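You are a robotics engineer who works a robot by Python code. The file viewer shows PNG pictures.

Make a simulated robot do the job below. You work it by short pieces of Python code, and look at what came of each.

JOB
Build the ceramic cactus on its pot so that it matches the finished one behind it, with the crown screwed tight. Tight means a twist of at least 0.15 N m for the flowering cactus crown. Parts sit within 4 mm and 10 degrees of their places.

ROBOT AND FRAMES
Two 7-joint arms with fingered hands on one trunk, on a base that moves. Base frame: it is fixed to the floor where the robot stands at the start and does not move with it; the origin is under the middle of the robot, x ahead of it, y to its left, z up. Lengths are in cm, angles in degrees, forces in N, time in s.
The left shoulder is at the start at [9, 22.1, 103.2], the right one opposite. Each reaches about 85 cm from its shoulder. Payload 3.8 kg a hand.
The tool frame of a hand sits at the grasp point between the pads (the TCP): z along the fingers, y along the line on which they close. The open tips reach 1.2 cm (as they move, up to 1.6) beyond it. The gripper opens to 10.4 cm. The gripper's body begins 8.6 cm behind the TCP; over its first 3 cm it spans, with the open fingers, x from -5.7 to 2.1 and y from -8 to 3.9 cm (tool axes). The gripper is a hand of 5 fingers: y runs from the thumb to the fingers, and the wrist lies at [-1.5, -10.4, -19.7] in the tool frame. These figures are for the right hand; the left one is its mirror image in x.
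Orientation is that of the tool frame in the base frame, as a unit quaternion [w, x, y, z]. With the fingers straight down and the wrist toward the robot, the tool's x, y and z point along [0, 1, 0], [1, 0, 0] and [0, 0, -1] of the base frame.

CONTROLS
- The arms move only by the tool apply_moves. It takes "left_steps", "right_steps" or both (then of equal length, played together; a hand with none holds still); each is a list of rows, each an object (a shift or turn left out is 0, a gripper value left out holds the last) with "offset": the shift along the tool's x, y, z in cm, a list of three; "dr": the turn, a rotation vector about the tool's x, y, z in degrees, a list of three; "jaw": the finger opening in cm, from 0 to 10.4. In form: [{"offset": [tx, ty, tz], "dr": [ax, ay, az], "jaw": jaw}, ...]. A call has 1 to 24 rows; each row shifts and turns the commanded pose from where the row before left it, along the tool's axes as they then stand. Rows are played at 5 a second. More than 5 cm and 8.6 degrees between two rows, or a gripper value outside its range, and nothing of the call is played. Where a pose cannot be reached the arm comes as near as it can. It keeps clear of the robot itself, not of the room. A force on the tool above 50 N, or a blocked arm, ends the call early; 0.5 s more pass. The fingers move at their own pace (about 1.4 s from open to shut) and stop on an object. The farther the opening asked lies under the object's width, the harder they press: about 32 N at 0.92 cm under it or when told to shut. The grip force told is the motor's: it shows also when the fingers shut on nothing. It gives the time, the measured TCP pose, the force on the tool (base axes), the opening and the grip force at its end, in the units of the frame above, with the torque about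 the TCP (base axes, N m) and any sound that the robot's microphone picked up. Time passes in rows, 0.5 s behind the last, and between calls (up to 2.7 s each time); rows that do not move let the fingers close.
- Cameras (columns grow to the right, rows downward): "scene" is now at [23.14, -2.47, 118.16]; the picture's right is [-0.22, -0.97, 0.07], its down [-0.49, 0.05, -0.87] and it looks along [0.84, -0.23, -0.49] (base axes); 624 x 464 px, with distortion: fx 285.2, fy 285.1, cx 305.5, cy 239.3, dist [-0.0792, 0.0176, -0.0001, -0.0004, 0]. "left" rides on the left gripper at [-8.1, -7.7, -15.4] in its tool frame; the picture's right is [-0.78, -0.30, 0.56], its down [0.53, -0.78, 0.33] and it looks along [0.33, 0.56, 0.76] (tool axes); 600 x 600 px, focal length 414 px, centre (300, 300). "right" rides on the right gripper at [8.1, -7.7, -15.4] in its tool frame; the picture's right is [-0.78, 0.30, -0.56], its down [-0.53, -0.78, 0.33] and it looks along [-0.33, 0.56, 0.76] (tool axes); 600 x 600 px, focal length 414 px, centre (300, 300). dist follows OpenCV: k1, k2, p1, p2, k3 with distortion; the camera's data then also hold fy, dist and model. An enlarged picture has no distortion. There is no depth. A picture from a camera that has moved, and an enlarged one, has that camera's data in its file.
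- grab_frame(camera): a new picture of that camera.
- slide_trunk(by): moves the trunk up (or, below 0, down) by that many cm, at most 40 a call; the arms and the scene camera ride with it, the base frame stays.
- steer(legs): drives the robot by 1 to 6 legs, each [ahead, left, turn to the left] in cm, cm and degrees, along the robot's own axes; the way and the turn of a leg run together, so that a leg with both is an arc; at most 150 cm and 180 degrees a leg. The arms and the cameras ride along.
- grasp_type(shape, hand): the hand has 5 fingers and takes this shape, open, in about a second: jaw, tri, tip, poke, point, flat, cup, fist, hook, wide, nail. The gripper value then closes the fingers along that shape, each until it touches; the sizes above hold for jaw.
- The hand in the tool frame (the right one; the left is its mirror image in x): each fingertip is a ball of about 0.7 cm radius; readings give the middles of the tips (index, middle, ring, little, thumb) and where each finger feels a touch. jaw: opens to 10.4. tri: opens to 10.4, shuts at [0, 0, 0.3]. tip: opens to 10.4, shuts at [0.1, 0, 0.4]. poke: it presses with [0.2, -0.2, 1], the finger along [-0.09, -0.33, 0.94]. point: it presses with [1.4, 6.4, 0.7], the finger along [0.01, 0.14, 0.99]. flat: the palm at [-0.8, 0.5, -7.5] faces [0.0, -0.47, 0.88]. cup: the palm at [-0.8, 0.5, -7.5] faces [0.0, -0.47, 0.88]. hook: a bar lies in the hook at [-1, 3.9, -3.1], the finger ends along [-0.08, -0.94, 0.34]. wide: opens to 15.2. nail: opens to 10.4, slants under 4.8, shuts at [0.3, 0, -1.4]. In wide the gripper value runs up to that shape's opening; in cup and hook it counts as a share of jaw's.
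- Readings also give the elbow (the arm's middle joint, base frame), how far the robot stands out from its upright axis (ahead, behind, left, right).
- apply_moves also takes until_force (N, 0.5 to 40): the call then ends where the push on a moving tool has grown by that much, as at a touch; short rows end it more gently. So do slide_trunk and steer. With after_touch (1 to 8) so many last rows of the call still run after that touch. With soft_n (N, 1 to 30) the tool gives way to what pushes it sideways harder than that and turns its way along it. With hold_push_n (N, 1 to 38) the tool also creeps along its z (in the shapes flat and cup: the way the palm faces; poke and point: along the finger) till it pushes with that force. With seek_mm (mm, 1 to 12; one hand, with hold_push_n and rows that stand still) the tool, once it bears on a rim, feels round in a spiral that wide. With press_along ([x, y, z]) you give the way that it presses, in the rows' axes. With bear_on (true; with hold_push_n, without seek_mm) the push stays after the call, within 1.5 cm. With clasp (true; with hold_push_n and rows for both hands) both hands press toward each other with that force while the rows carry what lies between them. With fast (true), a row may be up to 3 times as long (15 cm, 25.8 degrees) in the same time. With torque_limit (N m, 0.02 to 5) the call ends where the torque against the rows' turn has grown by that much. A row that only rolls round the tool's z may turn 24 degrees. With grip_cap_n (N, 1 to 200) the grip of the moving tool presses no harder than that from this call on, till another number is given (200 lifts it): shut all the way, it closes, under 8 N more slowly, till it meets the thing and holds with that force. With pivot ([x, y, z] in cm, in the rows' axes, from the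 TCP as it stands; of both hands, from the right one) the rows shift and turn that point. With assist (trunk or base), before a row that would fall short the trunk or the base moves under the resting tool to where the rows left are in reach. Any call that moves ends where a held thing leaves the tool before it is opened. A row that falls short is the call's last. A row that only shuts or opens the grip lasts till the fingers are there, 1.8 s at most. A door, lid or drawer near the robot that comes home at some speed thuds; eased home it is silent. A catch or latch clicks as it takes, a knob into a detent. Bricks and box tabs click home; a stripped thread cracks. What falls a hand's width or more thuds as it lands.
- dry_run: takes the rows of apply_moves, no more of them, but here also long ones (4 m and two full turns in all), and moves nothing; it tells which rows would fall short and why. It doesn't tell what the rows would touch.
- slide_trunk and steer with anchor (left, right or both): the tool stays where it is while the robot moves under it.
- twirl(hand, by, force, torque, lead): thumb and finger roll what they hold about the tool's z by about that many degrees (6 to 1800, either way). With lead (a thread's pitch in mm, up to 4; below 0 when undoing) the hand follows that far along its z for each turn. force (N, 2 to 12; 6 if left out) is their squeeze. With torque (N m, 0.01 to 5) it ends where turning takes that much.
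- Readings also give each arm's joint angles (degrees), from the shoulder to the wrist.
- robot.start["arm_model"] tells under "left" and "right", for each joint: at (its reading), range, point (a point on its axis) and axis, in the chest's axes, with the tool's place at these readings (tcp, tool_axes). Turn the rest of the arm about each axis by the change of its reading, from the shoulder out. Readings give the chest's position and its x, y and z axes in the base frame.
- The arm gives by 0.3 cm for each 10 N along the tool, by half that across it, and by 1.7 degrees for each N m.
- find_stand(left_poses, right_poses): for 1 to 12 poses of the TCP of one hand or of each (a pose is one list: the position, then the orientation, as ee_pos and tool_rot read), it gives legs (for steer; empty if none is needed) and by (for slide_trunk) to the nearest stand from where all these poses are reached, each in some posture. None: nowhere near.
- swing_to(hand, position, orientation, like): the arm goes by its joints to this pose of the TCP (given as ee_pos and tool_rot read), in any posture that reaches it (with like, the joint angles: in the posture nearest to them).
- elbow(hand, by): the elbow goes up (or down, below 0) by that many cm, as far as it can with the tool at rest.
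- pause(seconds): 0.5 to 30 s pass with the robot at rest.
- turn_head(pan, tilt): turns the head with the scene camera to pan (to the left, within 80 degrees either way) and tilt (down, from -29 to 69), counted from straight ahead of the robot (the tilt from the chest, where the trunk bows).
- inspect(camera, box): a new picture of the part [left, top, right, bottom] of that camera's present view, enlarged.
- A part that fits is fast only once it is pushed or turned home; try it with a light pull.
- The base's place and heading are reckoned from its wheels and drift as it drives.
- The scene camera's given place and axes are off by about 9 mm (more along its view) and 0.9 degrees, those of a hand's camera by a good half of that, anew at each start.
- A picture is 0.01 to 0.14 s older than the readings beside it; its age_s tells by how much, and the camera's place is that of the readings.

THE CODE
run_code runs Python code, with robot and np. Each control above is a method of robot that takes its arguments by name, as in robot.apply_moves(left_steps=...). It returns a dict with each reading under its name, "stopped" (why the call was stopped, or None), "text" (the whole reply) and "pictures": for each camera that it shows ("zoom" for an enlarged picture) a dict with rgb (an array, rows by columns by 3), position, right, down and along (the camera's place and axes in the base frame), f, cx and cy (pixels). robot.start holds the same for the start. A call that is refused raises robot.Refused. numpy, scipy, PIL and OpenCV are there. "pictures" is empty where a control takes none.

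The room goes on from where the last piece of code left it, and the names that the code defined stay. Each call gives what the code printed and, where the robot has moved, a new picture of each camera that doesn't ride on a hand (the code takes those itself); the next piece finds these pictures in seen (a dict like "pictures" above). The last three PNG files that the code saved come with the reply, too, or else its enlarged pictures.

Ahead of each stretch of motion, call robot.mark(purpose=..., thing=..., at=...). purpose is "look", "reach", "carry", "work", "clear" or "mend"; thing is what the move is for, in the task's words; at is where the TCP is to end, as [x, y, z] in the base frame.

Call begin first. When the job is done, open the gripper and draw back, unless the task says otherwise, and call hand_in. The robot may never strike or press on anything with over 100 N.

Request:
begin()

```text
The code runs in /workdir/runs/start0.
t: 0.0
left_ee_pos: [54.08, -1.13, 111.95]
left_tool_rot: [0.0, 0.707, 0.707, -0.001]
left_force: [0.2, -0.1, -0.7]
left_torque: [-0.04, 0.0, 0.01]
left_width: 10.34
left_grasp_force: 0.1
left_shape: jaw
left_fingertips: [[-0.68, 5.77, 0.38], [1.19, 5.94, 0.4], [2.76, 6.01, 0.02], [4.32, 5.68, -1.93], [-0.01, -5.94, 0.21]]
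left_joint angles: [118.9, 10.9, -54.7, 85.0, 60.5, -115.2, 59.7]
left_elbow: [36.85, 25.26, 111.29]
right_ee_pos: [29.44, -45.28, 111.13]
right_tool_rot: [0.0, 0.707, 0.707, 0.0]
right_force: [-0.1, 0.2, 0.3]
right_torque: [-0.01, 0.02, -0.04]
right_width: 10.36
right_grasp_force: 0.0
right_shape: jaw
right_fingertips: [[0.58, 5.76, 0.28], [-1.08, 5.87, 0.45], [-2.77, 5.89, 0.05], [-4.36, 5.74, -1.86], [0.01, -5.95, 0.21]]
right_joint angles: [-37.6, 75.9, 119.1, 115.0, 103.0, -115.2, 13.8]
right_elbow: [4.17, -51.01, 101.86]
trunk travel left (down, up): [-12.5, 33.1]
robot x, y, heading: [0.06, -0.38, -0.1]
stands out: [61.6, 31.6, 32.7, 57.2]
chest position: [5.15, 0.04, 104.31]
chest axes: [[0.9593, 0.0, -0.2825], [0.0, 1.0, 0.0001], [0.2825, -0.0001, 0.9593]]
head pan, tilt: [-13.4, 13.4]
at 0 s; pictures: scene
```

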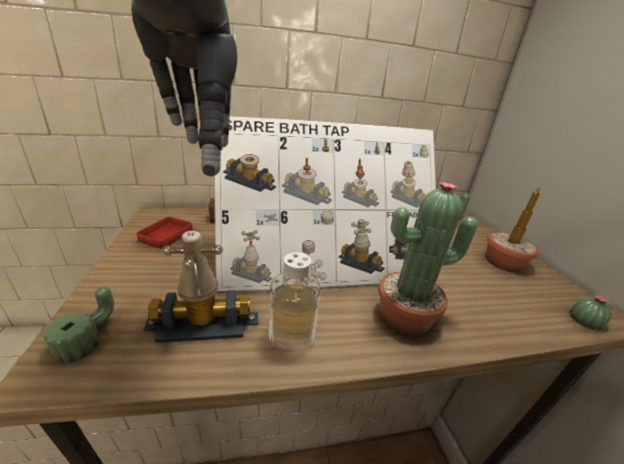

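```python
print(robot.start.keys())
p=robot.start['pictures']['scene']
print({k:v for k,v in p.items() if k!='rgb'})
print(robot.start['arm_model'])
from PIL import Image
import cv2
def save(pic,name,scale=1):
    im=Image.fromarray(pic['rgb'] if isinstance(pic,dict) else pic)
    if scale!=1: im=im.resize((int(im.width*scale),int(im.height*scale)),Image.LANCZOS)
    im.save(name)
z1=robot.inspect(camera='scene',box=[360,160,624,360]); save(z1['pictures']['zoom'],'z1.png')
z2=robot.inspect(camera='scene',box=[20,180,284,380]); save(z2['pictures']['zoom'],'z2.png')
save(p,'s.png',2)
print(z1['text'])
```

```text
dict_keys(['stopped', 'text', 't', 'left_ee_pos', 'left_tool_rot', 'left_force', 'left_torque', 'left_width', 'left_grasp_force', 'left_shape', 'left_fingertips', 'left_joint angles', 'left_elbow', 'right_ee_pos', 'right_tool_rot', 'right_force', 'right_torque', 'right_width', 'right_grasp_force', 'right_shape', 'right_fingertips', 'right_joint angles', 'right_elbow', 'trunk travel left (down, up)', 'robot x, y, heading', 'stands out', 'chest position', 'chest axes', 'head pan, tilt', 'pictures', 'arm_model'])
{'position': array([ 23.14,  -2.47, 118.16]), 'right': array([-0.2225, -0.9727,  0.0654]), 'down': array([-0.491 ,  0.0538, -0.8695]), 'along': array([ 0.8423, -0.2256, -0.4896]), 'f': 285.2, 'cx': 305.5, 'cy': 239.3, 'fy': 285.1, 'dist': array([-0.0792,  0.0176, -0.0001, -0.0004,  0.    ]), 'model': 'radial', 'age_s': 0.017}
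{'left': {'at': [118.9, 10.89, -54.69, 84.98, 60.52, -115.17, 59.74], 'range': [[-66.0, 170.0], [-23.0, 147.0], [-147.0, 147.0], [2.0, 144.0], [-164.0, 164.0], [-115.0, 115.0], [-172.0, 172.0]], 'point': [[3.97, 15.22, 0.02], [3.97, 22.12, 0.02], [11.5, 23.78, 4.18], [28.64, 25.27, 15.6], [30.49, 17.83, 23.35], [28.95, 0.39, 37.18], [33.37, 0.4, 33.89]], 'axis': [[0.0, -1.0, 0.0001], [-0.4835, 0.0001, 0.8754], [-0.8596, -0.1889, -0.4748], [0.4901, -0.5677, -0.6615], [0.0688, 0.7817, -0.6198], [-0.5153, -0.5042, -0.693], [-0.8024, -0.0002, 0.5968]], 'slides': [False, False, False, False, False, False, False], 'tcp': [44.53, -1.1, 21.19], 'tool_axes': [[-0.0003, 1.0, -0.0001], [0.9595, 0.0003, 0.2817], [0.2817, 0.0, -0.9595]]}, 'right': {'at': [-37.65, 75.88, 119.12, 114.96, 102.95, -115.17, 13.81], 'range': [[-66.0, 170.0], [-23.0, 147.0], [-147.0, 147.0], [2.0, 144.0], [-164.0, 164.0], [-115.0, 115.0], [-172.0, 172.0]], 'point': [[3.97, -15.2, 0.02], [3.96, -22.1, 0.02], [2.66, -30.59, -1.67], [0.0, -51.05, -2.75], [1.69, -51.65, 8.0], [5.76, -46.82, 29.4], [10.17, -46.82, 26.12]], 'axis': [[0.0, -1.0, 0.0001], [-0.792, 0.0001, 0.6106], [-0.149, -0.9698, -0.1931], [-0.98, 0.1187, 0.1597], [0.1825, 0.2162, 0.9591], [0.1423, -0.9711, 0.1918], [0.8029, -0.0001, -0.5961]], 'slides': [False, False, False, False, False, False, False], 'tcp': [21.35, -45.33, 13.42], 'tool_axes': [[0.0, 1.0, -0.0002], [0.9593, 0.0001, 0.2825], [0.2825, -0.0002, -0.9593]]}}
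2.10 times; it has an f, cx and cy of its own
at 0 s; pictures: z1.png, z2.png, s.png
```

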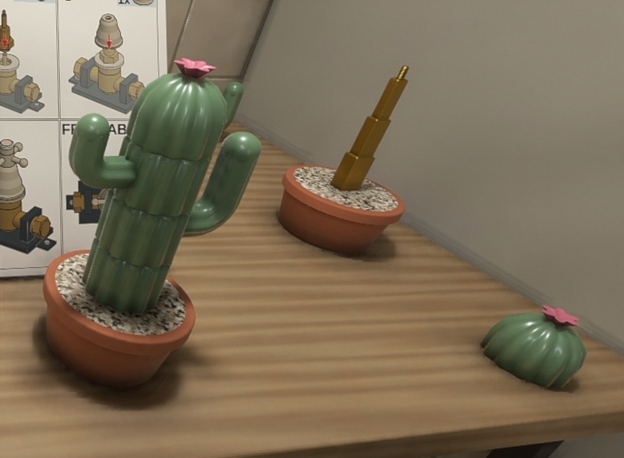

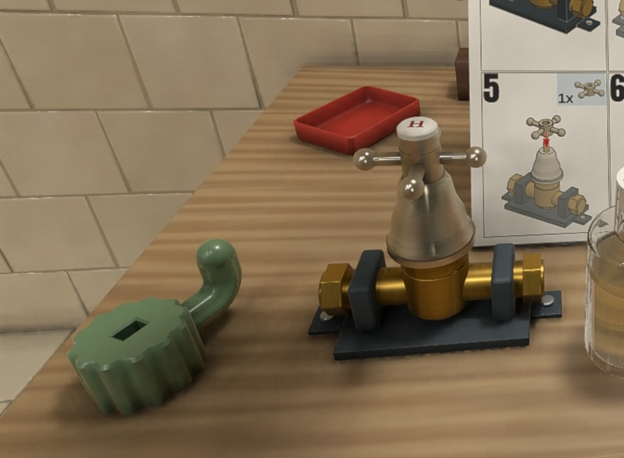

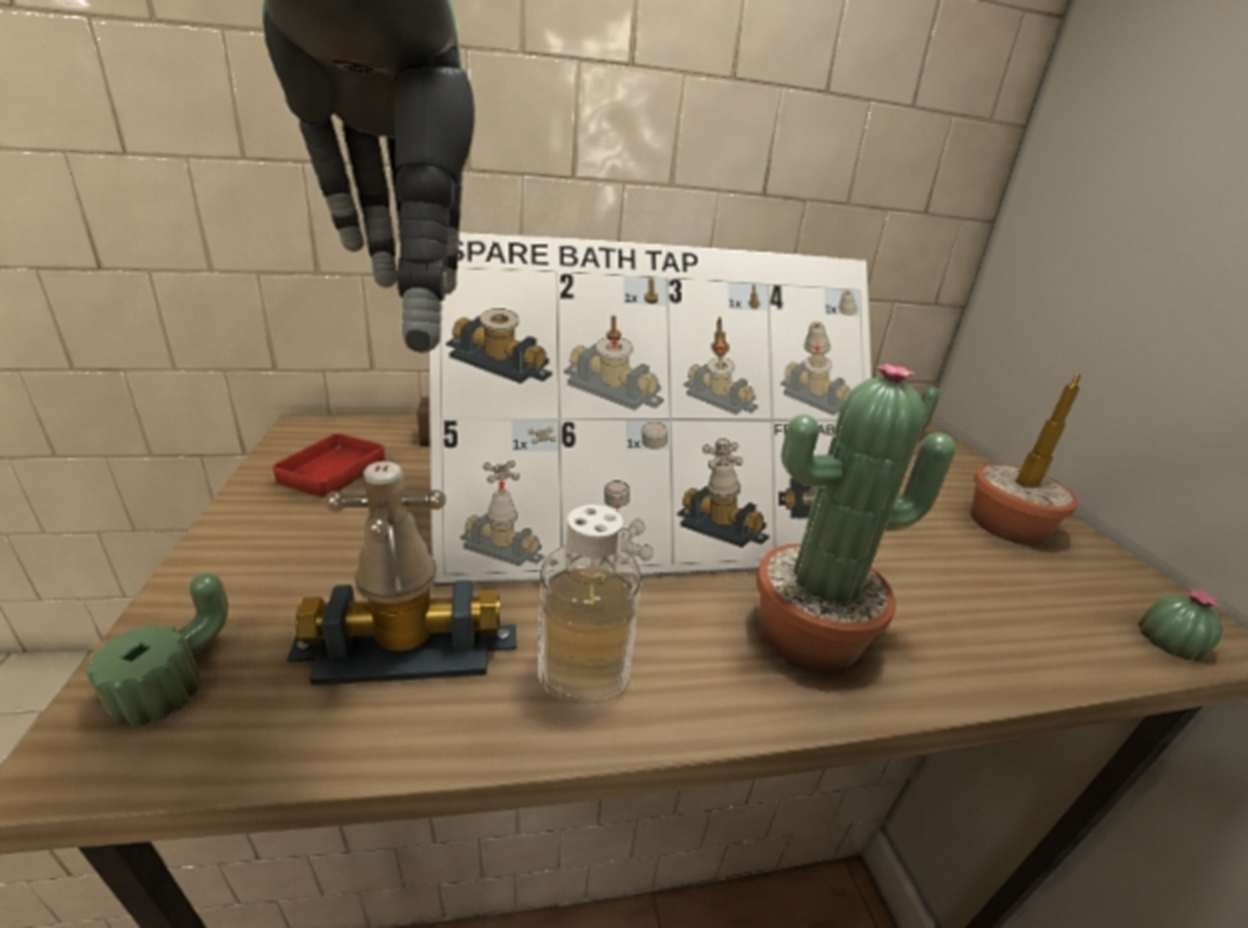

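```python
l=robot.grab_frame(camera='left'); r=robot.grab_frame(camera='right')
L0=l['pictures']['left']; R0=r['pictures']['right']; S0=p
save(L0,'l.png',1.5); save(R0,'r.png',1.5)
for q in (L0,R0): print({k:v for k,v in q.items() if k!='rgb'})
z=robot.inspect(camera='scene',box=[370,170,500,340]); save(z['pictures']['zoom'],'z1.png',1.5)
print(z['pictures']['zoom']['rgb'].shape)
```

```text
{'position': array([ 46.16,  -9.17, 127.4 ]), 'right': array([-0.2963, -0.7763, -0.5564]), 'down': array([-0.778 ,  0.5342, -0.3308]), 'along': array([ 0.5541,  0.3349, -0.7622]), 'f': 413.5, 'cx': 300.0, 'cy': 300.0, 'age_s': 0.023}
{'position': array([ 21.7 , -37.3 , 126.46]), 'right': array([ 0.2976, -0.7755,  0.5567]), 'down': array([-0.7764, -0.5359, -0.3317]), 'along': array([ 0.5556, -0.3336, -0.7616]), 'f': 413.5, 'cx': 300.0, 'cy': 300.0, 'age_s': 0.037}
(458, 624, 3)
at 0 s; pictures: l.png, r.png, z1.png
```

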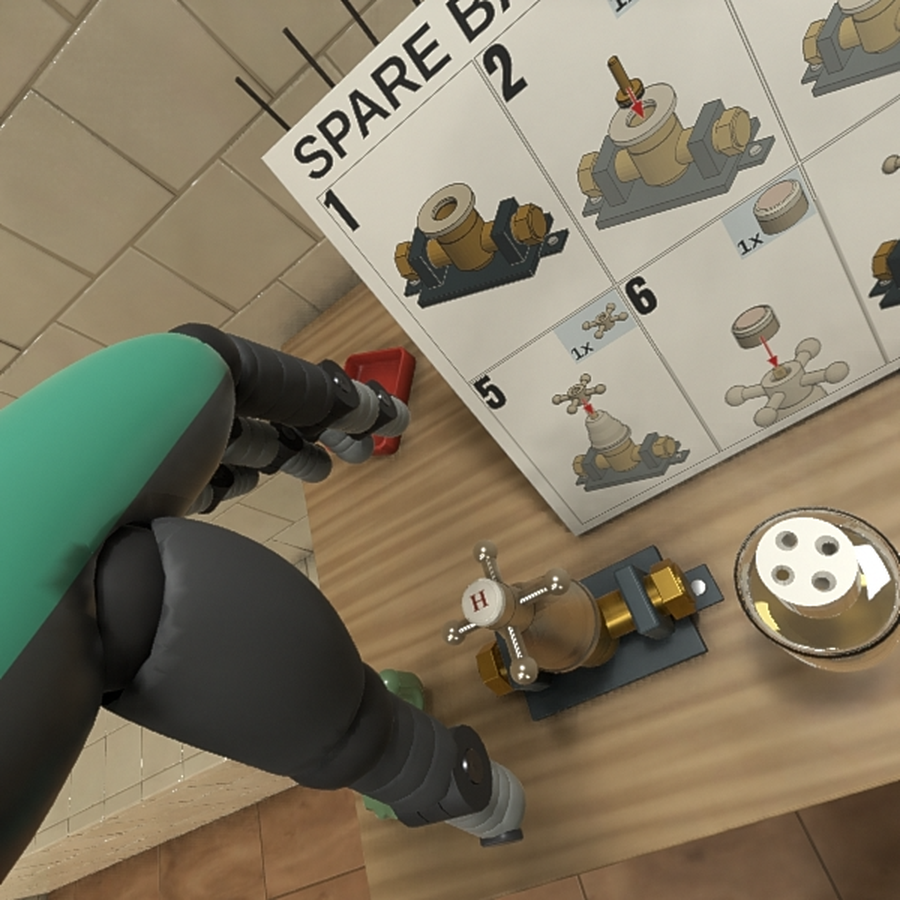

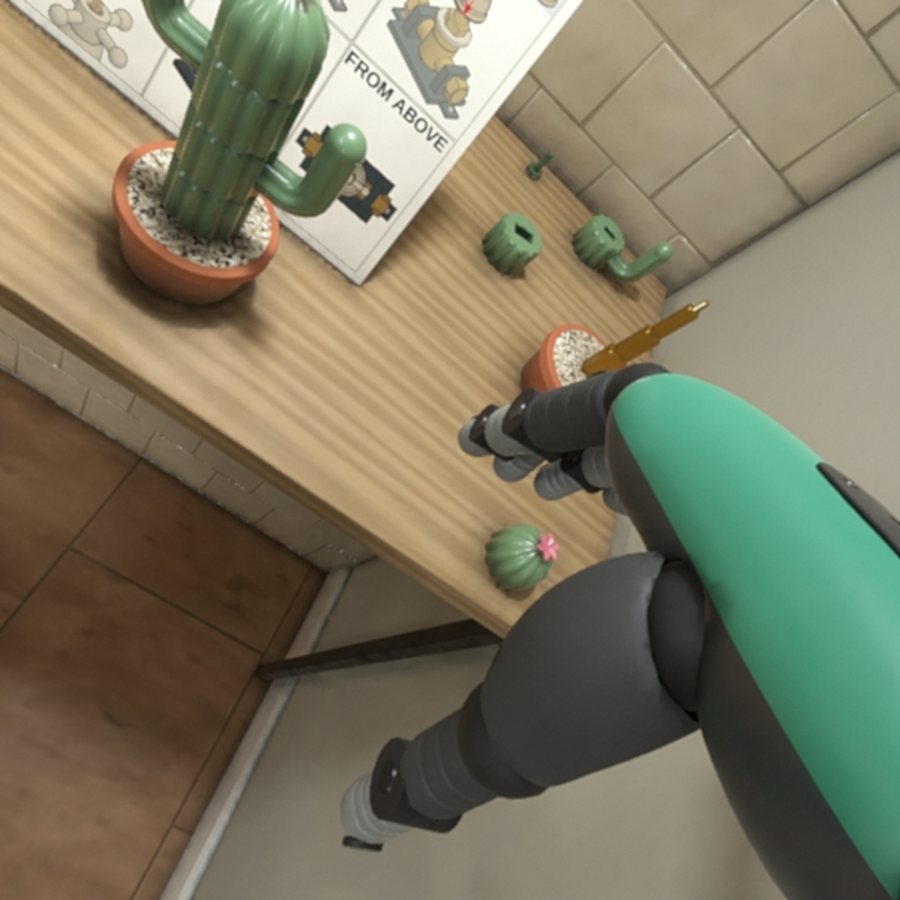

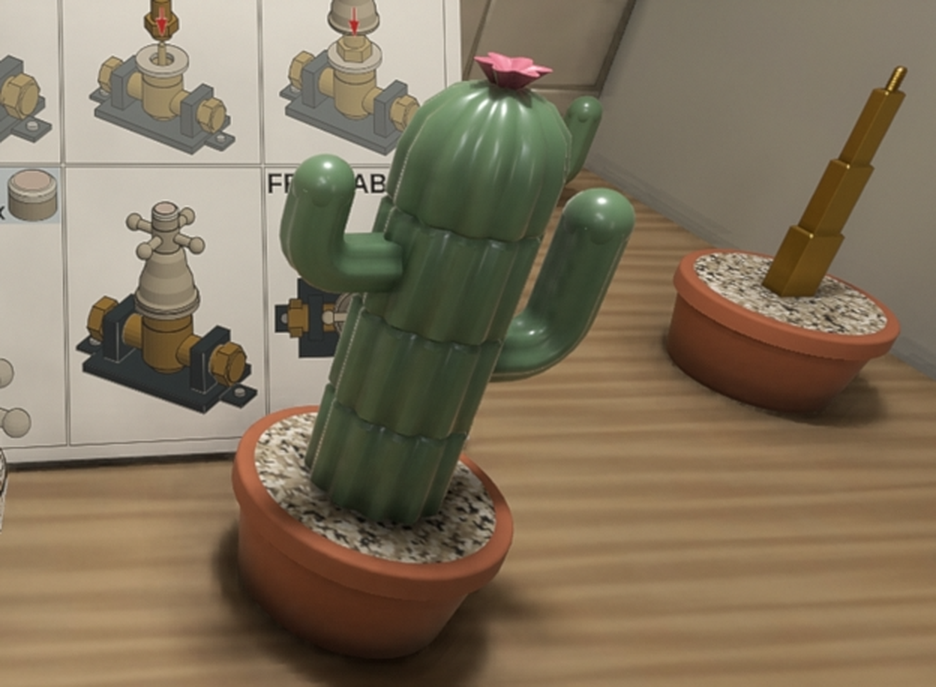

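```python
zR1=robot.inspect(camera='right',box=[300,80,480,260])['pictures']['zoom']; save(zR1,'z1.png',1.5)
zR2=robot.inspect(camera='right',box=[50,0,270,220])['pictures']['zoom']; save(zR2,'z2.png',1.5)
zS3=robot.inspect(camera='scene',box=[470,175,560,285])['pictures']['zoom']; save(zS3,'z3.png',1.5)
for q in (zR1,zR2,zS3): print({k:v for k,v in q.items() if k!='rgb'}, q['rgb'].shape)
```

```text
{'position': array([ 21.7 , -37.3 , 126.46]), 'right': array([ 0.2976, -0.7755,  0.5567]), 'down': array([-0.7764, -0.5359, -0.3317]), 'along': array([ 0.5556, -0.3336, -0.7616]), 'f': 1378.3, 'cx': 0.0, 'cy': 733.3, 'age_s': 0.037} (600, 600, 3)
{'position': array([ 21.7 , -37.3 , 126.46]), 'right': array([ 0.2976, -0.7755,  0.5567]), 'down': array([-0.7764, -0.5359, -0.3317]), 'along': array([ 0.5556, -0.3336, -0.7616]), 'f': 1127.7, 'cx': 681.8, 'cy': 818.2, 'age_s': 0.037} (600, 600, 3)
{'position': array([ 23.14,  -2.47, 118.16]), 'right': array([-0.2225, -0.9727,  0.0654]), 'down': array([-0.491 ,  0.0538, -0.8695]), 'along': array([ 0.8423, -0.2256, -0.4896]), 'f': 1116.6, 'cx': -549.4, 'cy': 267.9, 'age_s': 0.017} (458, 624, 3)
at 0 s; pictures: z1.png, z2.png, z3.png
```

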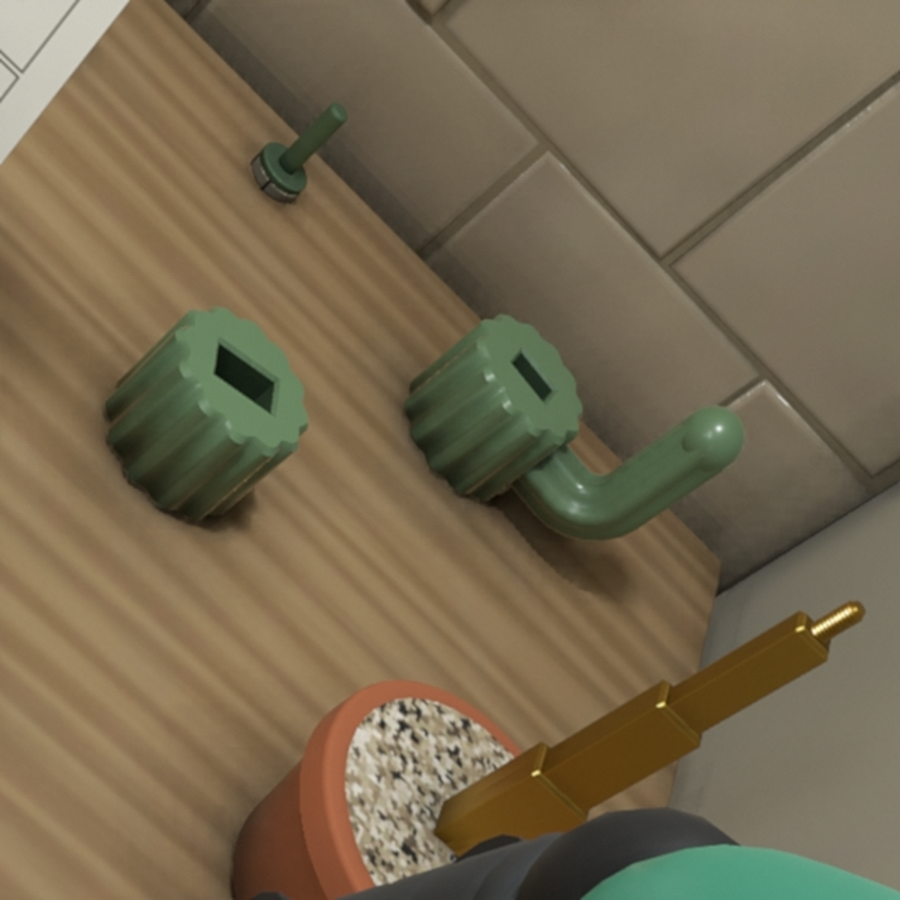

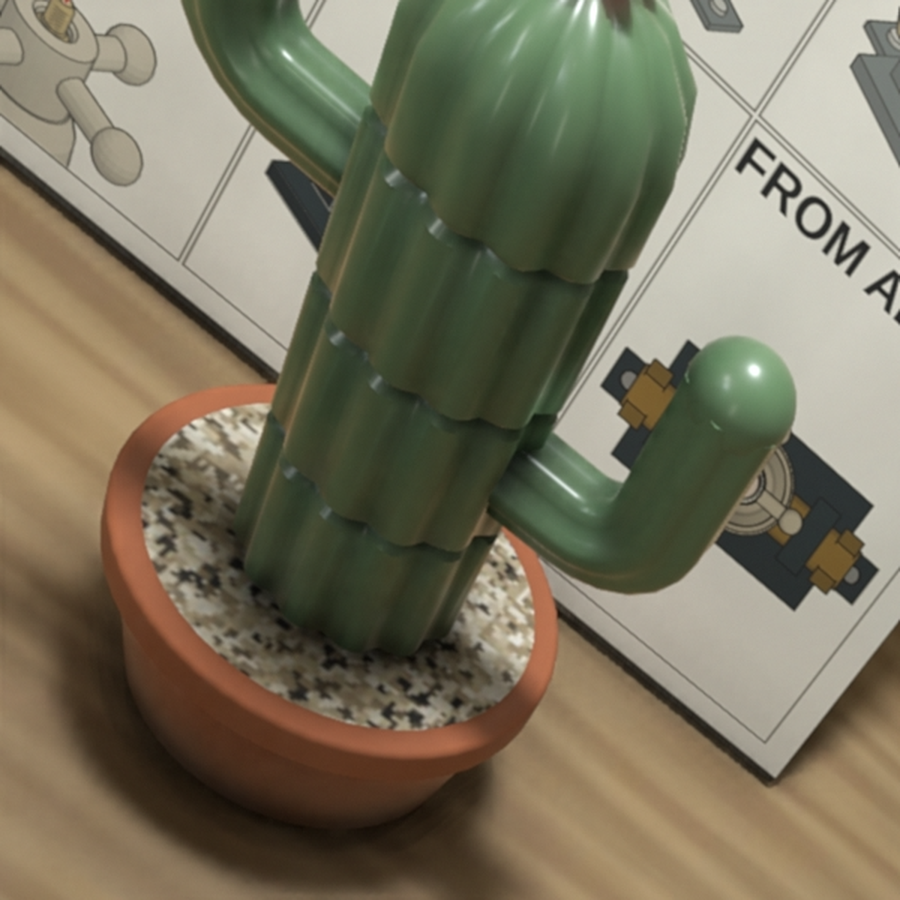

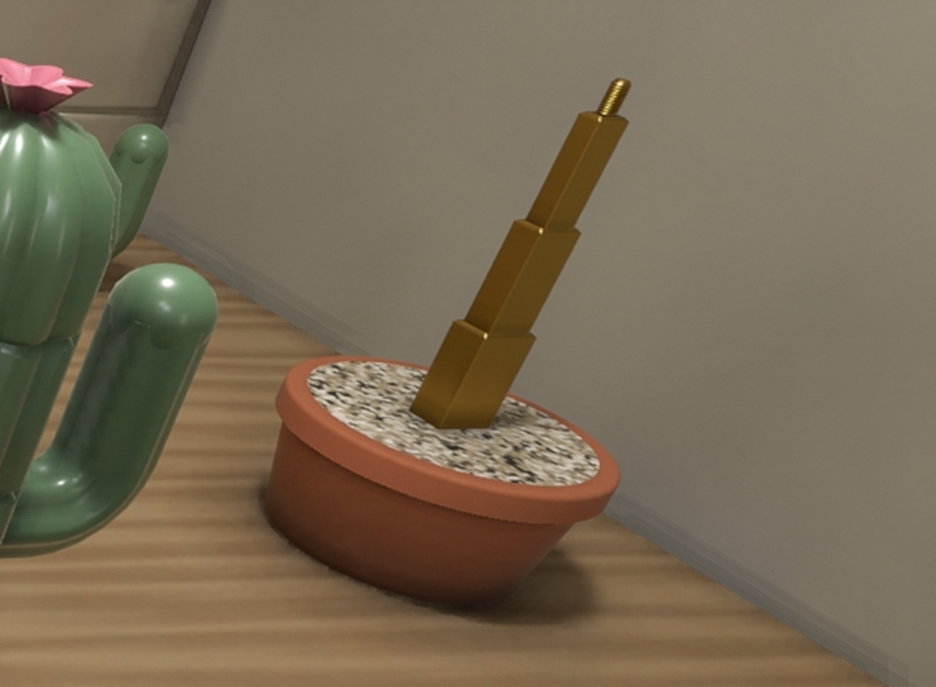

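```python
from scipy.spatial.transform import Rotation as Rot
def ray(pic,u,v):
    x=(u-pic['cx'])/pic['f']; y=(v-pic['cy'])/pic.get('fy',pic['f'])
    if 'dist' in pic and pic['dist'] is not None:
        K=np.array([[pic['f'],0,pic['cx']],[0,pic.get('fy',pic['f']),pic['cy']],[0,0,1.]])
        x,y=cv2.undistortPoints(np.array([[[u,v]]],float),K,np.array(pic['dist'],float))[0,0]
    d=x*np.array(pic['right'])+y*np.array(pic['down'])+np.array(pic['along'])
    return np.array(pic['position'],float), d/np.linalg.norm(d)
def tri(*obs):
    A=np.zeros((3,3)); b=np.zeros(3); rs=[]
    for pic,u,v in obs:
        o,d=ray(pic,u,v); M=np.eye(3)-np.outer(d,d); A+=M; b+=M@o; rs.append((o,M))
    X=np.linalg.solve(A,b)
    return X,[round(float(np.linalg.norm(M@(X-o))),2) for o,M in rs]
def onz(pic,u,v,z):
    o,d=ray(pic,u,v); return o+d*(z-o[2])/d[2]
def proj(pic,X):
    X=np.atleast_2d(np.array(X,float))-np.array(pic['position'])
    c=np.stack([X@np.array(pic['right']),X@np.array(pic['down']),X@np.array(pic['along'])],1)
    x=c[:,0]/c[:,2]; y=c[:,1]/c[:,2]
    if 'dist' in pic and pic['dist'] is not None:
        k1,k2,p1,p2,k3=pic['dist']; r2=x*x+y*y; k=1+k1*r2+k2*r2*r2+k3*r2**3
        x,y=x*k+2*p1*x*y+p2*(r2+2*x*x), y*k+p1*(r2+2*y*y)+2*p2*x*y
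    return np.stack([pic['cx']+pic['f']*x,pic['cy']+pic.get('fy',pic['f'])*y],1)
np.set_printoptions(precision=2,suppress=True,linewidth=160)
zS1=z1['pictures']['zoom']; zS2=z2['pictures']['zoom']; zS4=z['pictures']['zoom']
k=1/1.5
print('stem tip',tri((zS3,622*k,80*k),(zR1,860*k,607*k)))
print('step3 top',tri((zS3,604*k,117*k),(zR1,818*k,636*k)))
print('step1 corner',tri((zS3,484*k,336*k),(zR1,538*k,772*k)))
print('step2 corner',tri((zS3,541*k,231*k),(zR1,662*k,704*k)))
print('step3 corner',tri((zS3,599*k,122*k),(zR1,805*k,627*k)))
print('stem base corner',tri((zS3,441*k,428*k),(zR1,439*k,835*k)))
print('long arm tip',tri((zS3,143*k,148*k),(zR1,714*k,436*k)))
print('model long arm tip',tri((zS3,165*k,310*k),(zR2,741*k,391*k)))
print('crown flower',tri((zS1,560,316),(R0,548*k,547*k)))
print('sign corner', tri((S0,218,290),(L0,578*k,536*k)))
print('tap H', tri((zS2,417,125),(L0,481*k,600*k)))
print('bottle top', tri((S0,297.5,260),(L0,805*k,560*k)))
```

```text
stem tip (array([ 66.34, -64.69, 102.94]), [0.21, 0.21])
step3 top (array([ 66.45, -64.87, 101.56]), [0.22, 0.22])
step1 corner (array([ 65.99, -63.78,  93.19]), [0.19, 0.19])
step2 corner (array([ 65.97, -63.94,  97.44]), [0.2, 0.2])
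step3 corner (array([ 66.2 , -64.32, 101.56]), [0.29, 0.29])
stem base corner (array([ 65.91, -63.83,  89.25]), [0.18, 0.18])
long arm tip (array([ 89.96, -69.7 ,  91.33]), [0.29, 0.29])
model long arm tip (array([ 53.27, -35.17, 101.82]), [0.12, 0.12])
crown flower (array([ 46.53, -65.33,  88.73]), [0.16, 0.16])
sign corner (array([63.57,  1.91, 85.54]), [0.2, 0.2])
tap H (array([ 57.07,   3.84, 100.19]), [0.26, 0.26])
bottle top (array([52.5 , -9.52, 98.12]), [0.03, 0.03])
at 0 s; pictures: none, as the robot has not moved
```

```python
from PIL import ImageDraw
def ortho(pic,z,xr,yr,s=8):
    xs=np.arange(xr[1],xr[0],-1/s); ys=np.arange(yr[1],yr[0],-1/s)
    Y,X=np.meshgrid(ys,xs)
    P=np.stack([X.ravel(),Y.ravel(),np.full(X.size,z)],1)
    uv=proj(pic,P).astype(np.float32)
    dep=(P-pic['position'])@pic['along']
    c=np.stack([(P-pic['position'])@pic['right'],(P-pic['position'])@pic['down']],1)
    uv[(dep<1)|(np.linalg.norm(c,axis=1)>1.9*dep)]=-10
    return cv2.remap(pic['rgb'],uv[:,0].reshape(X.shape),uv[:,1].reshape(X.shape),cv2.INTER_CUBIC)
def grid(img,xr,yr,s=8,step=10):
    im=Image.fromarray(img); d=ImageDraw.Draw(im)
    for x in np.arange(np.ceil(xr[0]/step)*step,xr[1],step):
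        v=(xr[1]-x)*s; d.line([(0,v),(im.width,v)],fill=(0,255,255),width=1); d.text((2,v),'%g'%x,fill=(255,255,0))
    for y in np.arange(np.ceil(yr[0]/step)*step,yr[1],step):
        u=(yr[1]-y)*s; d.line([(u,0),(u,im.height)],fill=(0,255,255),width=1); d.text((u+2,2),'%g'%y,fill=(255,255,0))
    return im
xr=(30,115); yr=(-95,40)
for n,q in (('a',S0),('b',R0),('c',L0)):
    grid(ortho(q,84.3,xr,yr),xr,yr).save(n+'.png')
```

```text
at 0 s; pictures: a.png, b.png, c.png
```

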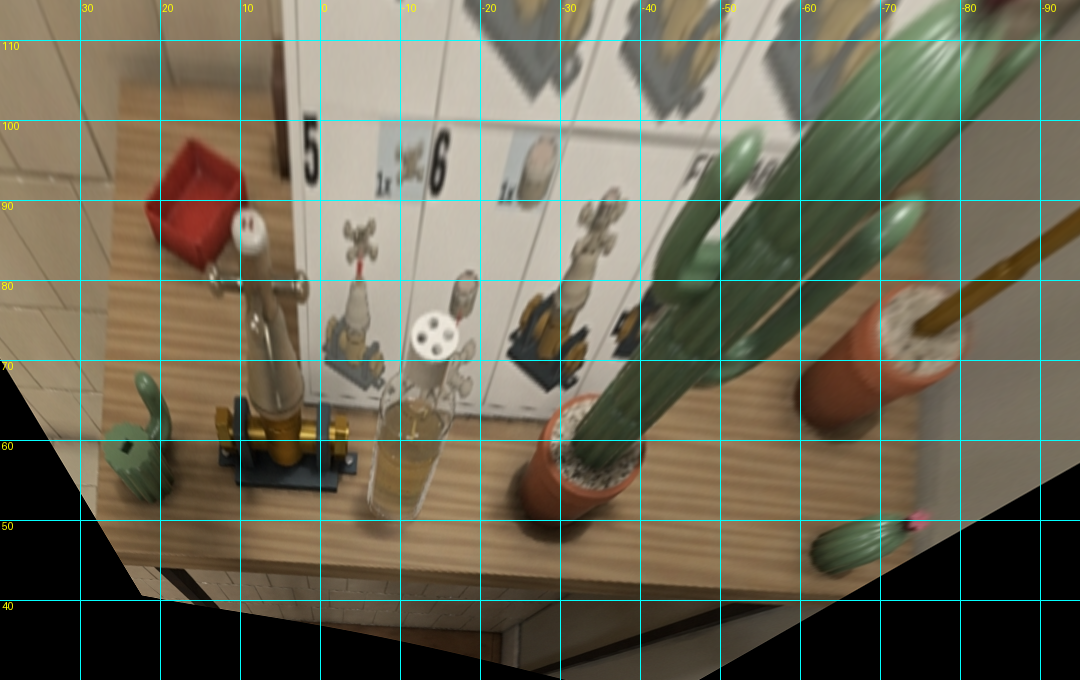

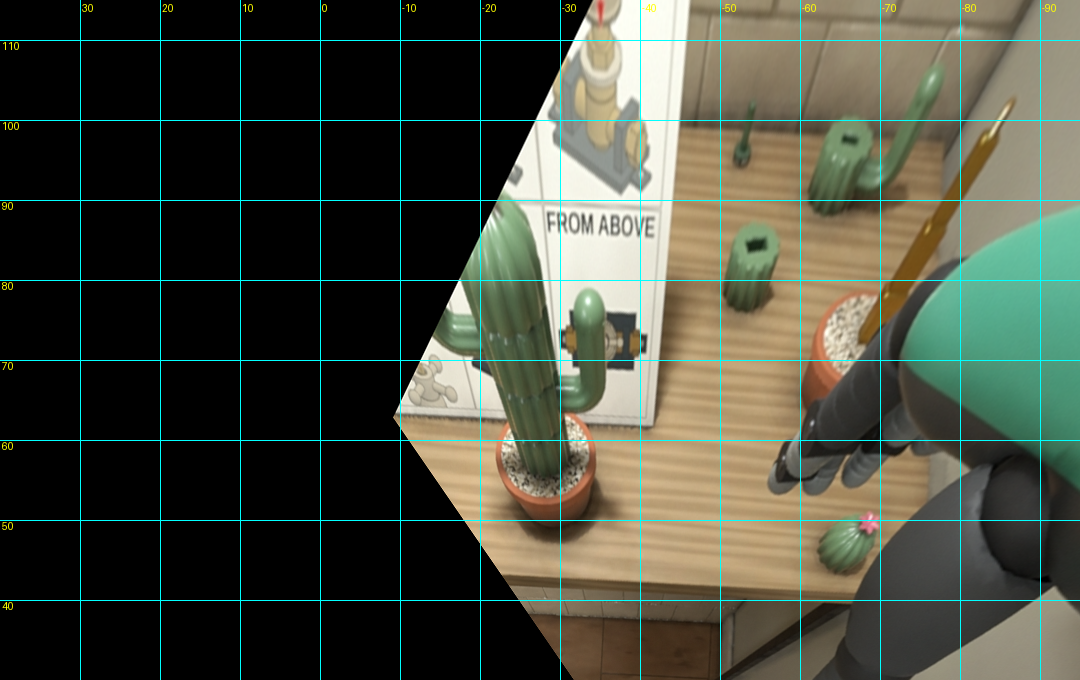

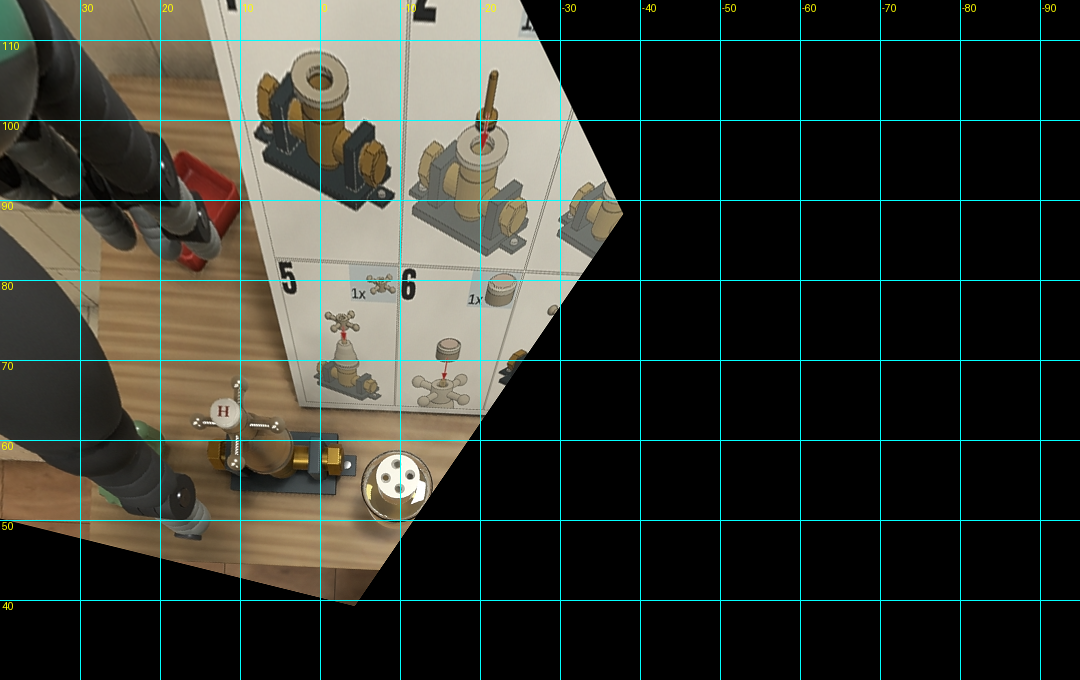

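```python
def zoom(cam,box,name=None,scale=1.5):
    q=robot.inspect(camera=cam,box=[float(b) for b in box])['pictures']['zoom']
    if name: save(q,name,scale)
    return q
zS5=zoom('scene',[30,282,134,364],'z1.png')
zR3=zoom('right',[310,115,410,215],'z2.png')
zR4=zoom('right',[378,170,478,270],'z3.png')
for q in (zS5,zR3,zR4): print({k:v for k,v in q.items() if k in('f','cx','cy')}, q['rgb'].shape)
print('floor corner',onz(R0,328*k,572*k,0), 'right wall floor', onz(R0,163*k,895*k,0),'back wall floor',onz(R0,0,372*k,0))
print('leg',onz(R0,262*k,672*k,0))
print('scene floor corner',onz(S0,431,428,0),onz(S0,452,463,0))
```

```text
{'f': 1442.9, 'cx': 1509.7, 'cy': -222.6} (458, 624, 3)
{'f': 2480.9, 'cx': -60.0, 'cy': 1110.0} (600, 600, 3)
{'f': 2480.9, 'cx': -468.0, 'cy': 780.0} (600, 600, 3)
floor corner [ 68.21 -75.99   0.  ] right wall floor [  7.7  -73.44   0.  ] back wall floor [70.91 -3.94  0.  ]
leg [ 44.3 -72.3   0. ]
scene floor corner [ 67.41 -73.33   0.  ] [ 54.09 -73.87   0.  ]
at 0 s; pictures: z1.png, z2.png, z3.png
```

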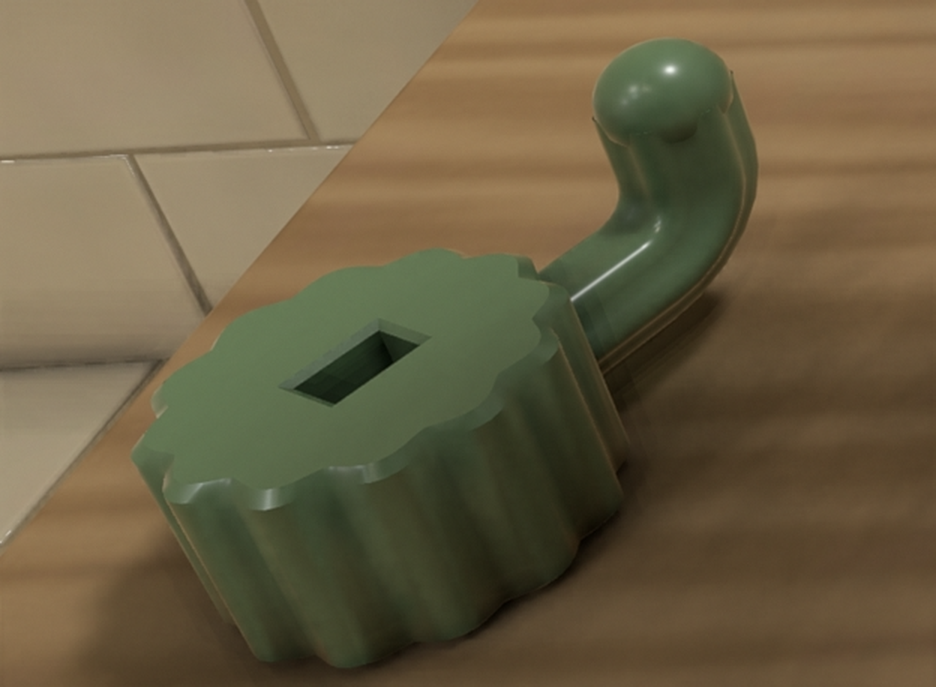

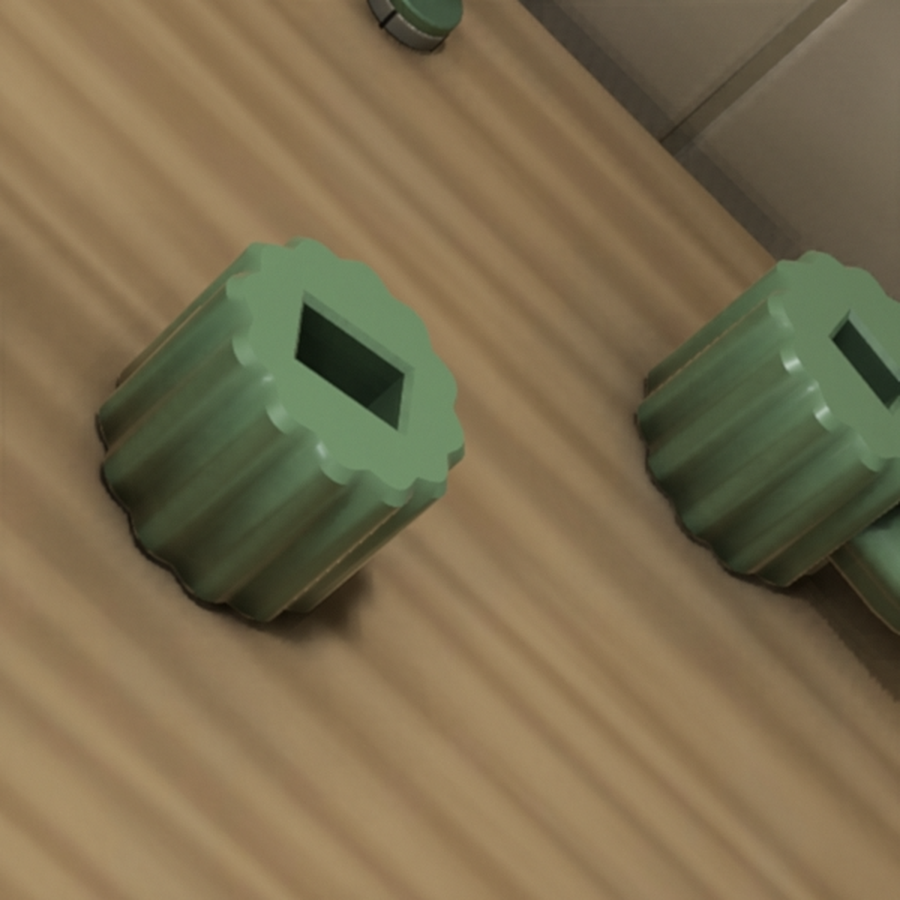

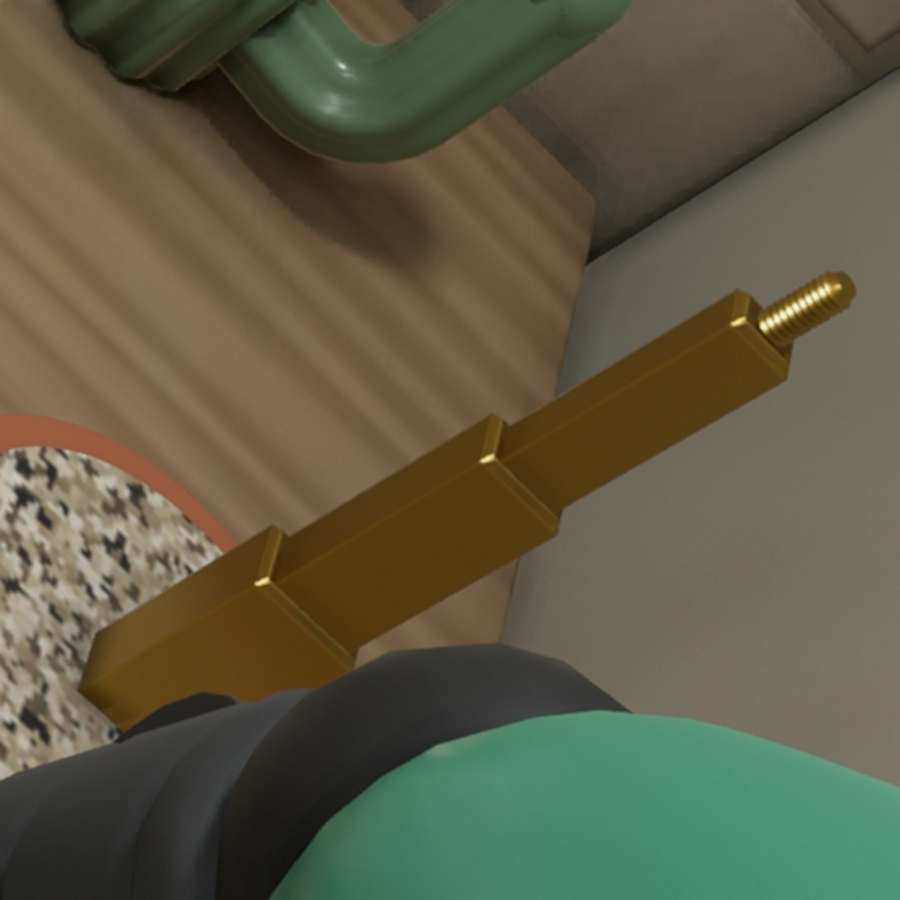

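```python
def og(pic,z,c,h=5,s=50,step=1):
    xr=(c[0]-h,c[0]+h); yr=(c[1]-h,c[1]+h)
    img=ortho(pic,z,xr,yr,s); im=Image.fromarray(img); d=ImageDraw.Draw(im)
    for x in np.arange(np.ceil(xr[0]/step)*step,xr[1],step):
        v=(xr[1]-x)*s; d.text((2,v-5),'%g'%x,fill=(255,255,0))
        for y in np.arange(np.ceil(yr[0]/step)*step,yr[1],step):
            u=(yr[1]-y)*s; d.ellipse([u-1,v-1,u+1,v+1],fill=(255,0,0))
    for y in np.arange(np.ceil(yr[0]/step)*step,yr[1],step):
        u=(yr[1]-y)*s; d.text((u-8,2),'%g'%y,fill=(255,255,0))
    return im
def hcat(ims):
    W=sum(i.width for i in ims); H=max(i.height for i in ims); o=Image.new('RGB',(W,H)); x=0
    for i in ims: o.paste(i,(x,0)); x+=i.width
    return o
hcat([og(zS5,88.3,(55,21)),og(zR3,88.3,(79,-53)),og(zR1,88.3,(91,-64))]).save('a.png')
# heights: vertical edges
def vfit(pic,top,bot,zb):
    B=onz(pic,*bot,zb); o,d=ray(pic,*top)
    t=((B-o)[:2]@d[:2])/(d[:2]@d[:2]); T=o+t*d
    return B,T
print(vfit(zS5,(258*k,505*k),(345*k,667*k),84.3))
print(vfit(zR3,(397*k,503*k),(262*k,620*k),84.3))
print(vfit(zR3,(228*k,290*k),(99*k,425*k),84.3))
print(vfit(zR3,(768*k,310*k),(638*k,420*k),84.3))
for zz,pts in ((93.2,[(274,526),(263,582),(355,668)]),(97.44,[(494,415),(488,459),(558,531)]),(101.56,[(739,290),(738,322),(787,378)])):
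    P=np.array([onz(zR4,u*k,v*k,zz) for u,v in pts]); print(P, np.linalg.norm(P[0]-P[1]),np.linalg.norm(P[2]-P[1]), np.degrees(np.arctan2(*(P[1]-P[2])[[1,0]])),np.degrees(np.arctan2(*(P[0]-P[1])[[1,0]])))
```

```text
(array([52.11, 21.13, 84.3 ]), array([52.15, 21.09, 88.17]))
(array([ 76.59, -54.86,  84.3 ]), array([ 76.59, -54.86,  88.08]))
(array([ 77.85, -50.46,  84.3 ]), array([ 77.87, -50.36,  88.18]))
(array([ 89.69, -61.12,  84.3 ]), array([ 89.7 , -61.09,  88.04]))
[[ 67.46 -63.77  93.2 ]
 [ 66.18 -63.8   93.2 ]
 [ 66.04 -65.97  93.2 ]] 1.2778437978647286 2.1725019979189044 86.18199666450624 1.2932952722787128
[[ 67.24 -64.    97.44]
 [ 66.28 -64.03  97.44]
 [ 66.1  -65.65  97.44]] 0.9614645099139967 1.62306174867593 83.6434806012731 2.1694503780140493
[[ 67.2  -64.31 101.56]
 [ 66.55 -64.37 101.56]
 [ 66.36 -65.47 101.56]] 0.650547075080089 1.123012245175264 80.31662489958227 5.338305393772591
at 0 s; pictures: a.png
```

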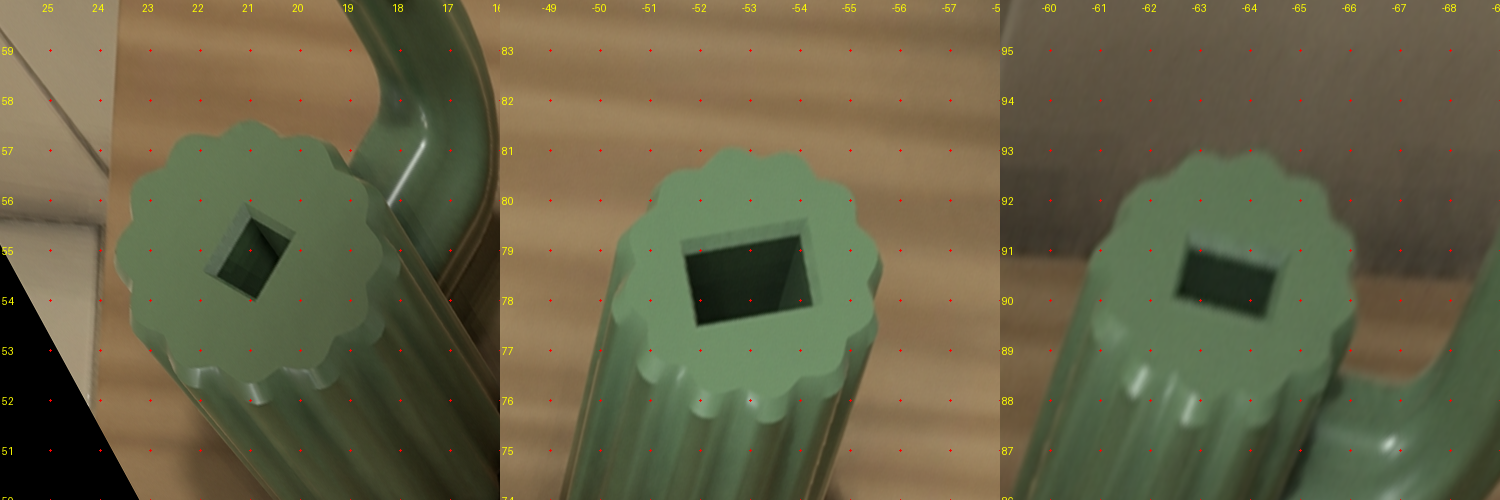

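```python
Rd=np.array([[0,1,0],[1,0,0],[0,0,-1.]]).T
def RR(yaw,t=0,pitch=0):
    return Rot.from_euler('z',yaw,degrees=True).as_matrix()@Rd@Rot.from_euler('y',t,degrees=True).as_matrix()@Rot.from_euler('x',pitch,degrees=True).as_matrix()
def quat(R):
    q=Rot.from_matrix(R).as_quat(); return [float(q[3]),float(q[0]),float(q[1]),float(q[2])]
def mat(q): return Rot.from_quat([q[1],q[2],q[3],q[0]]).as_matrix()
def pose(P,R): return [float(a) for a in P]+quat(R)
print('sign top right',tri((S0,432.5,130),(R0,583*k,0)), 'top left',tri((S0,214,116),(L0,262*k,158*k)))
print('sign bottom right',onz(R0,360*k,285*k,84.3))
def fs(l=None,r=None):
    kw={}
    if l: kw['left_poses']=l
    if r: kw['right_poses']=r
    o=robot.find_stand(**kw); return o['text']
for yaw in (-100,-120,-140):
    print(yaw,fs(l=[pose((54.8,21,87.3),RR(yaw)),pose((54.8,21,100),RR(yaw))]))
r1=[pose((78.4,-53,87),RR(-42,30)),pose((66.5,-64.8,108),RR(-55,30)),pose((66.5,-64.8,92),RR(-55,30))]
r2=[pose((90.3,-63.5,87.3),RR(0)),pose((66.5,-64.8,108),RR(9)),pose((66.5,-64.8,96),RR(9))]
l3=[pose((66.5,-64.8,108),RR(-10)),pose((66.5,-64.8,100),RR(-10))]
r4=[pose((46.3,-64.5,86),RR(0)),pose((66.5,-64.8,106),RR(10)),pose((66.5,-64.8,103),RR(-80))]
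print(fs(r=r1)); print(fs(r=r2)); print(fs(l=l3)); print(fs(r=r4)); print(fs(r=r1+r2+r4)); print(fs(r=r1+r2+r4,l=l3))
```

```text
sign top right (array([ 74.91, -41.75, 110.09]), [1.68, 1.68]) top left (array([ 81.03,   1.46, 111.99]), [0.48, 0.48])
sign bottom right [ 61.89 -41.69  84.3 ]
-100 legs: [[7.5, 0.0, 0.0]]
by: 0.0
-120 legs: [[7.5, 0.0, 0.0]]
by: 0.0
-140 legs: [[7.5, 0.0, 0.0]]
by: 0.0
legs: [[15.0, -7.5, 0.0]]
by: 0.0
legs: [[22.5, -30.0, 0.0]]
by: 0.0
legs: [[30.0, -37.5, 0.0], [0.0, 0.0, -15.0]]
by: 10.0
legs: [[15.0, -15.0, 0.0]]
by: 0.0
legs: [[22.5, -15.0, 0.0]]
by: 0.0
legs: None
by: None
at 0 s; pictures: scene
```

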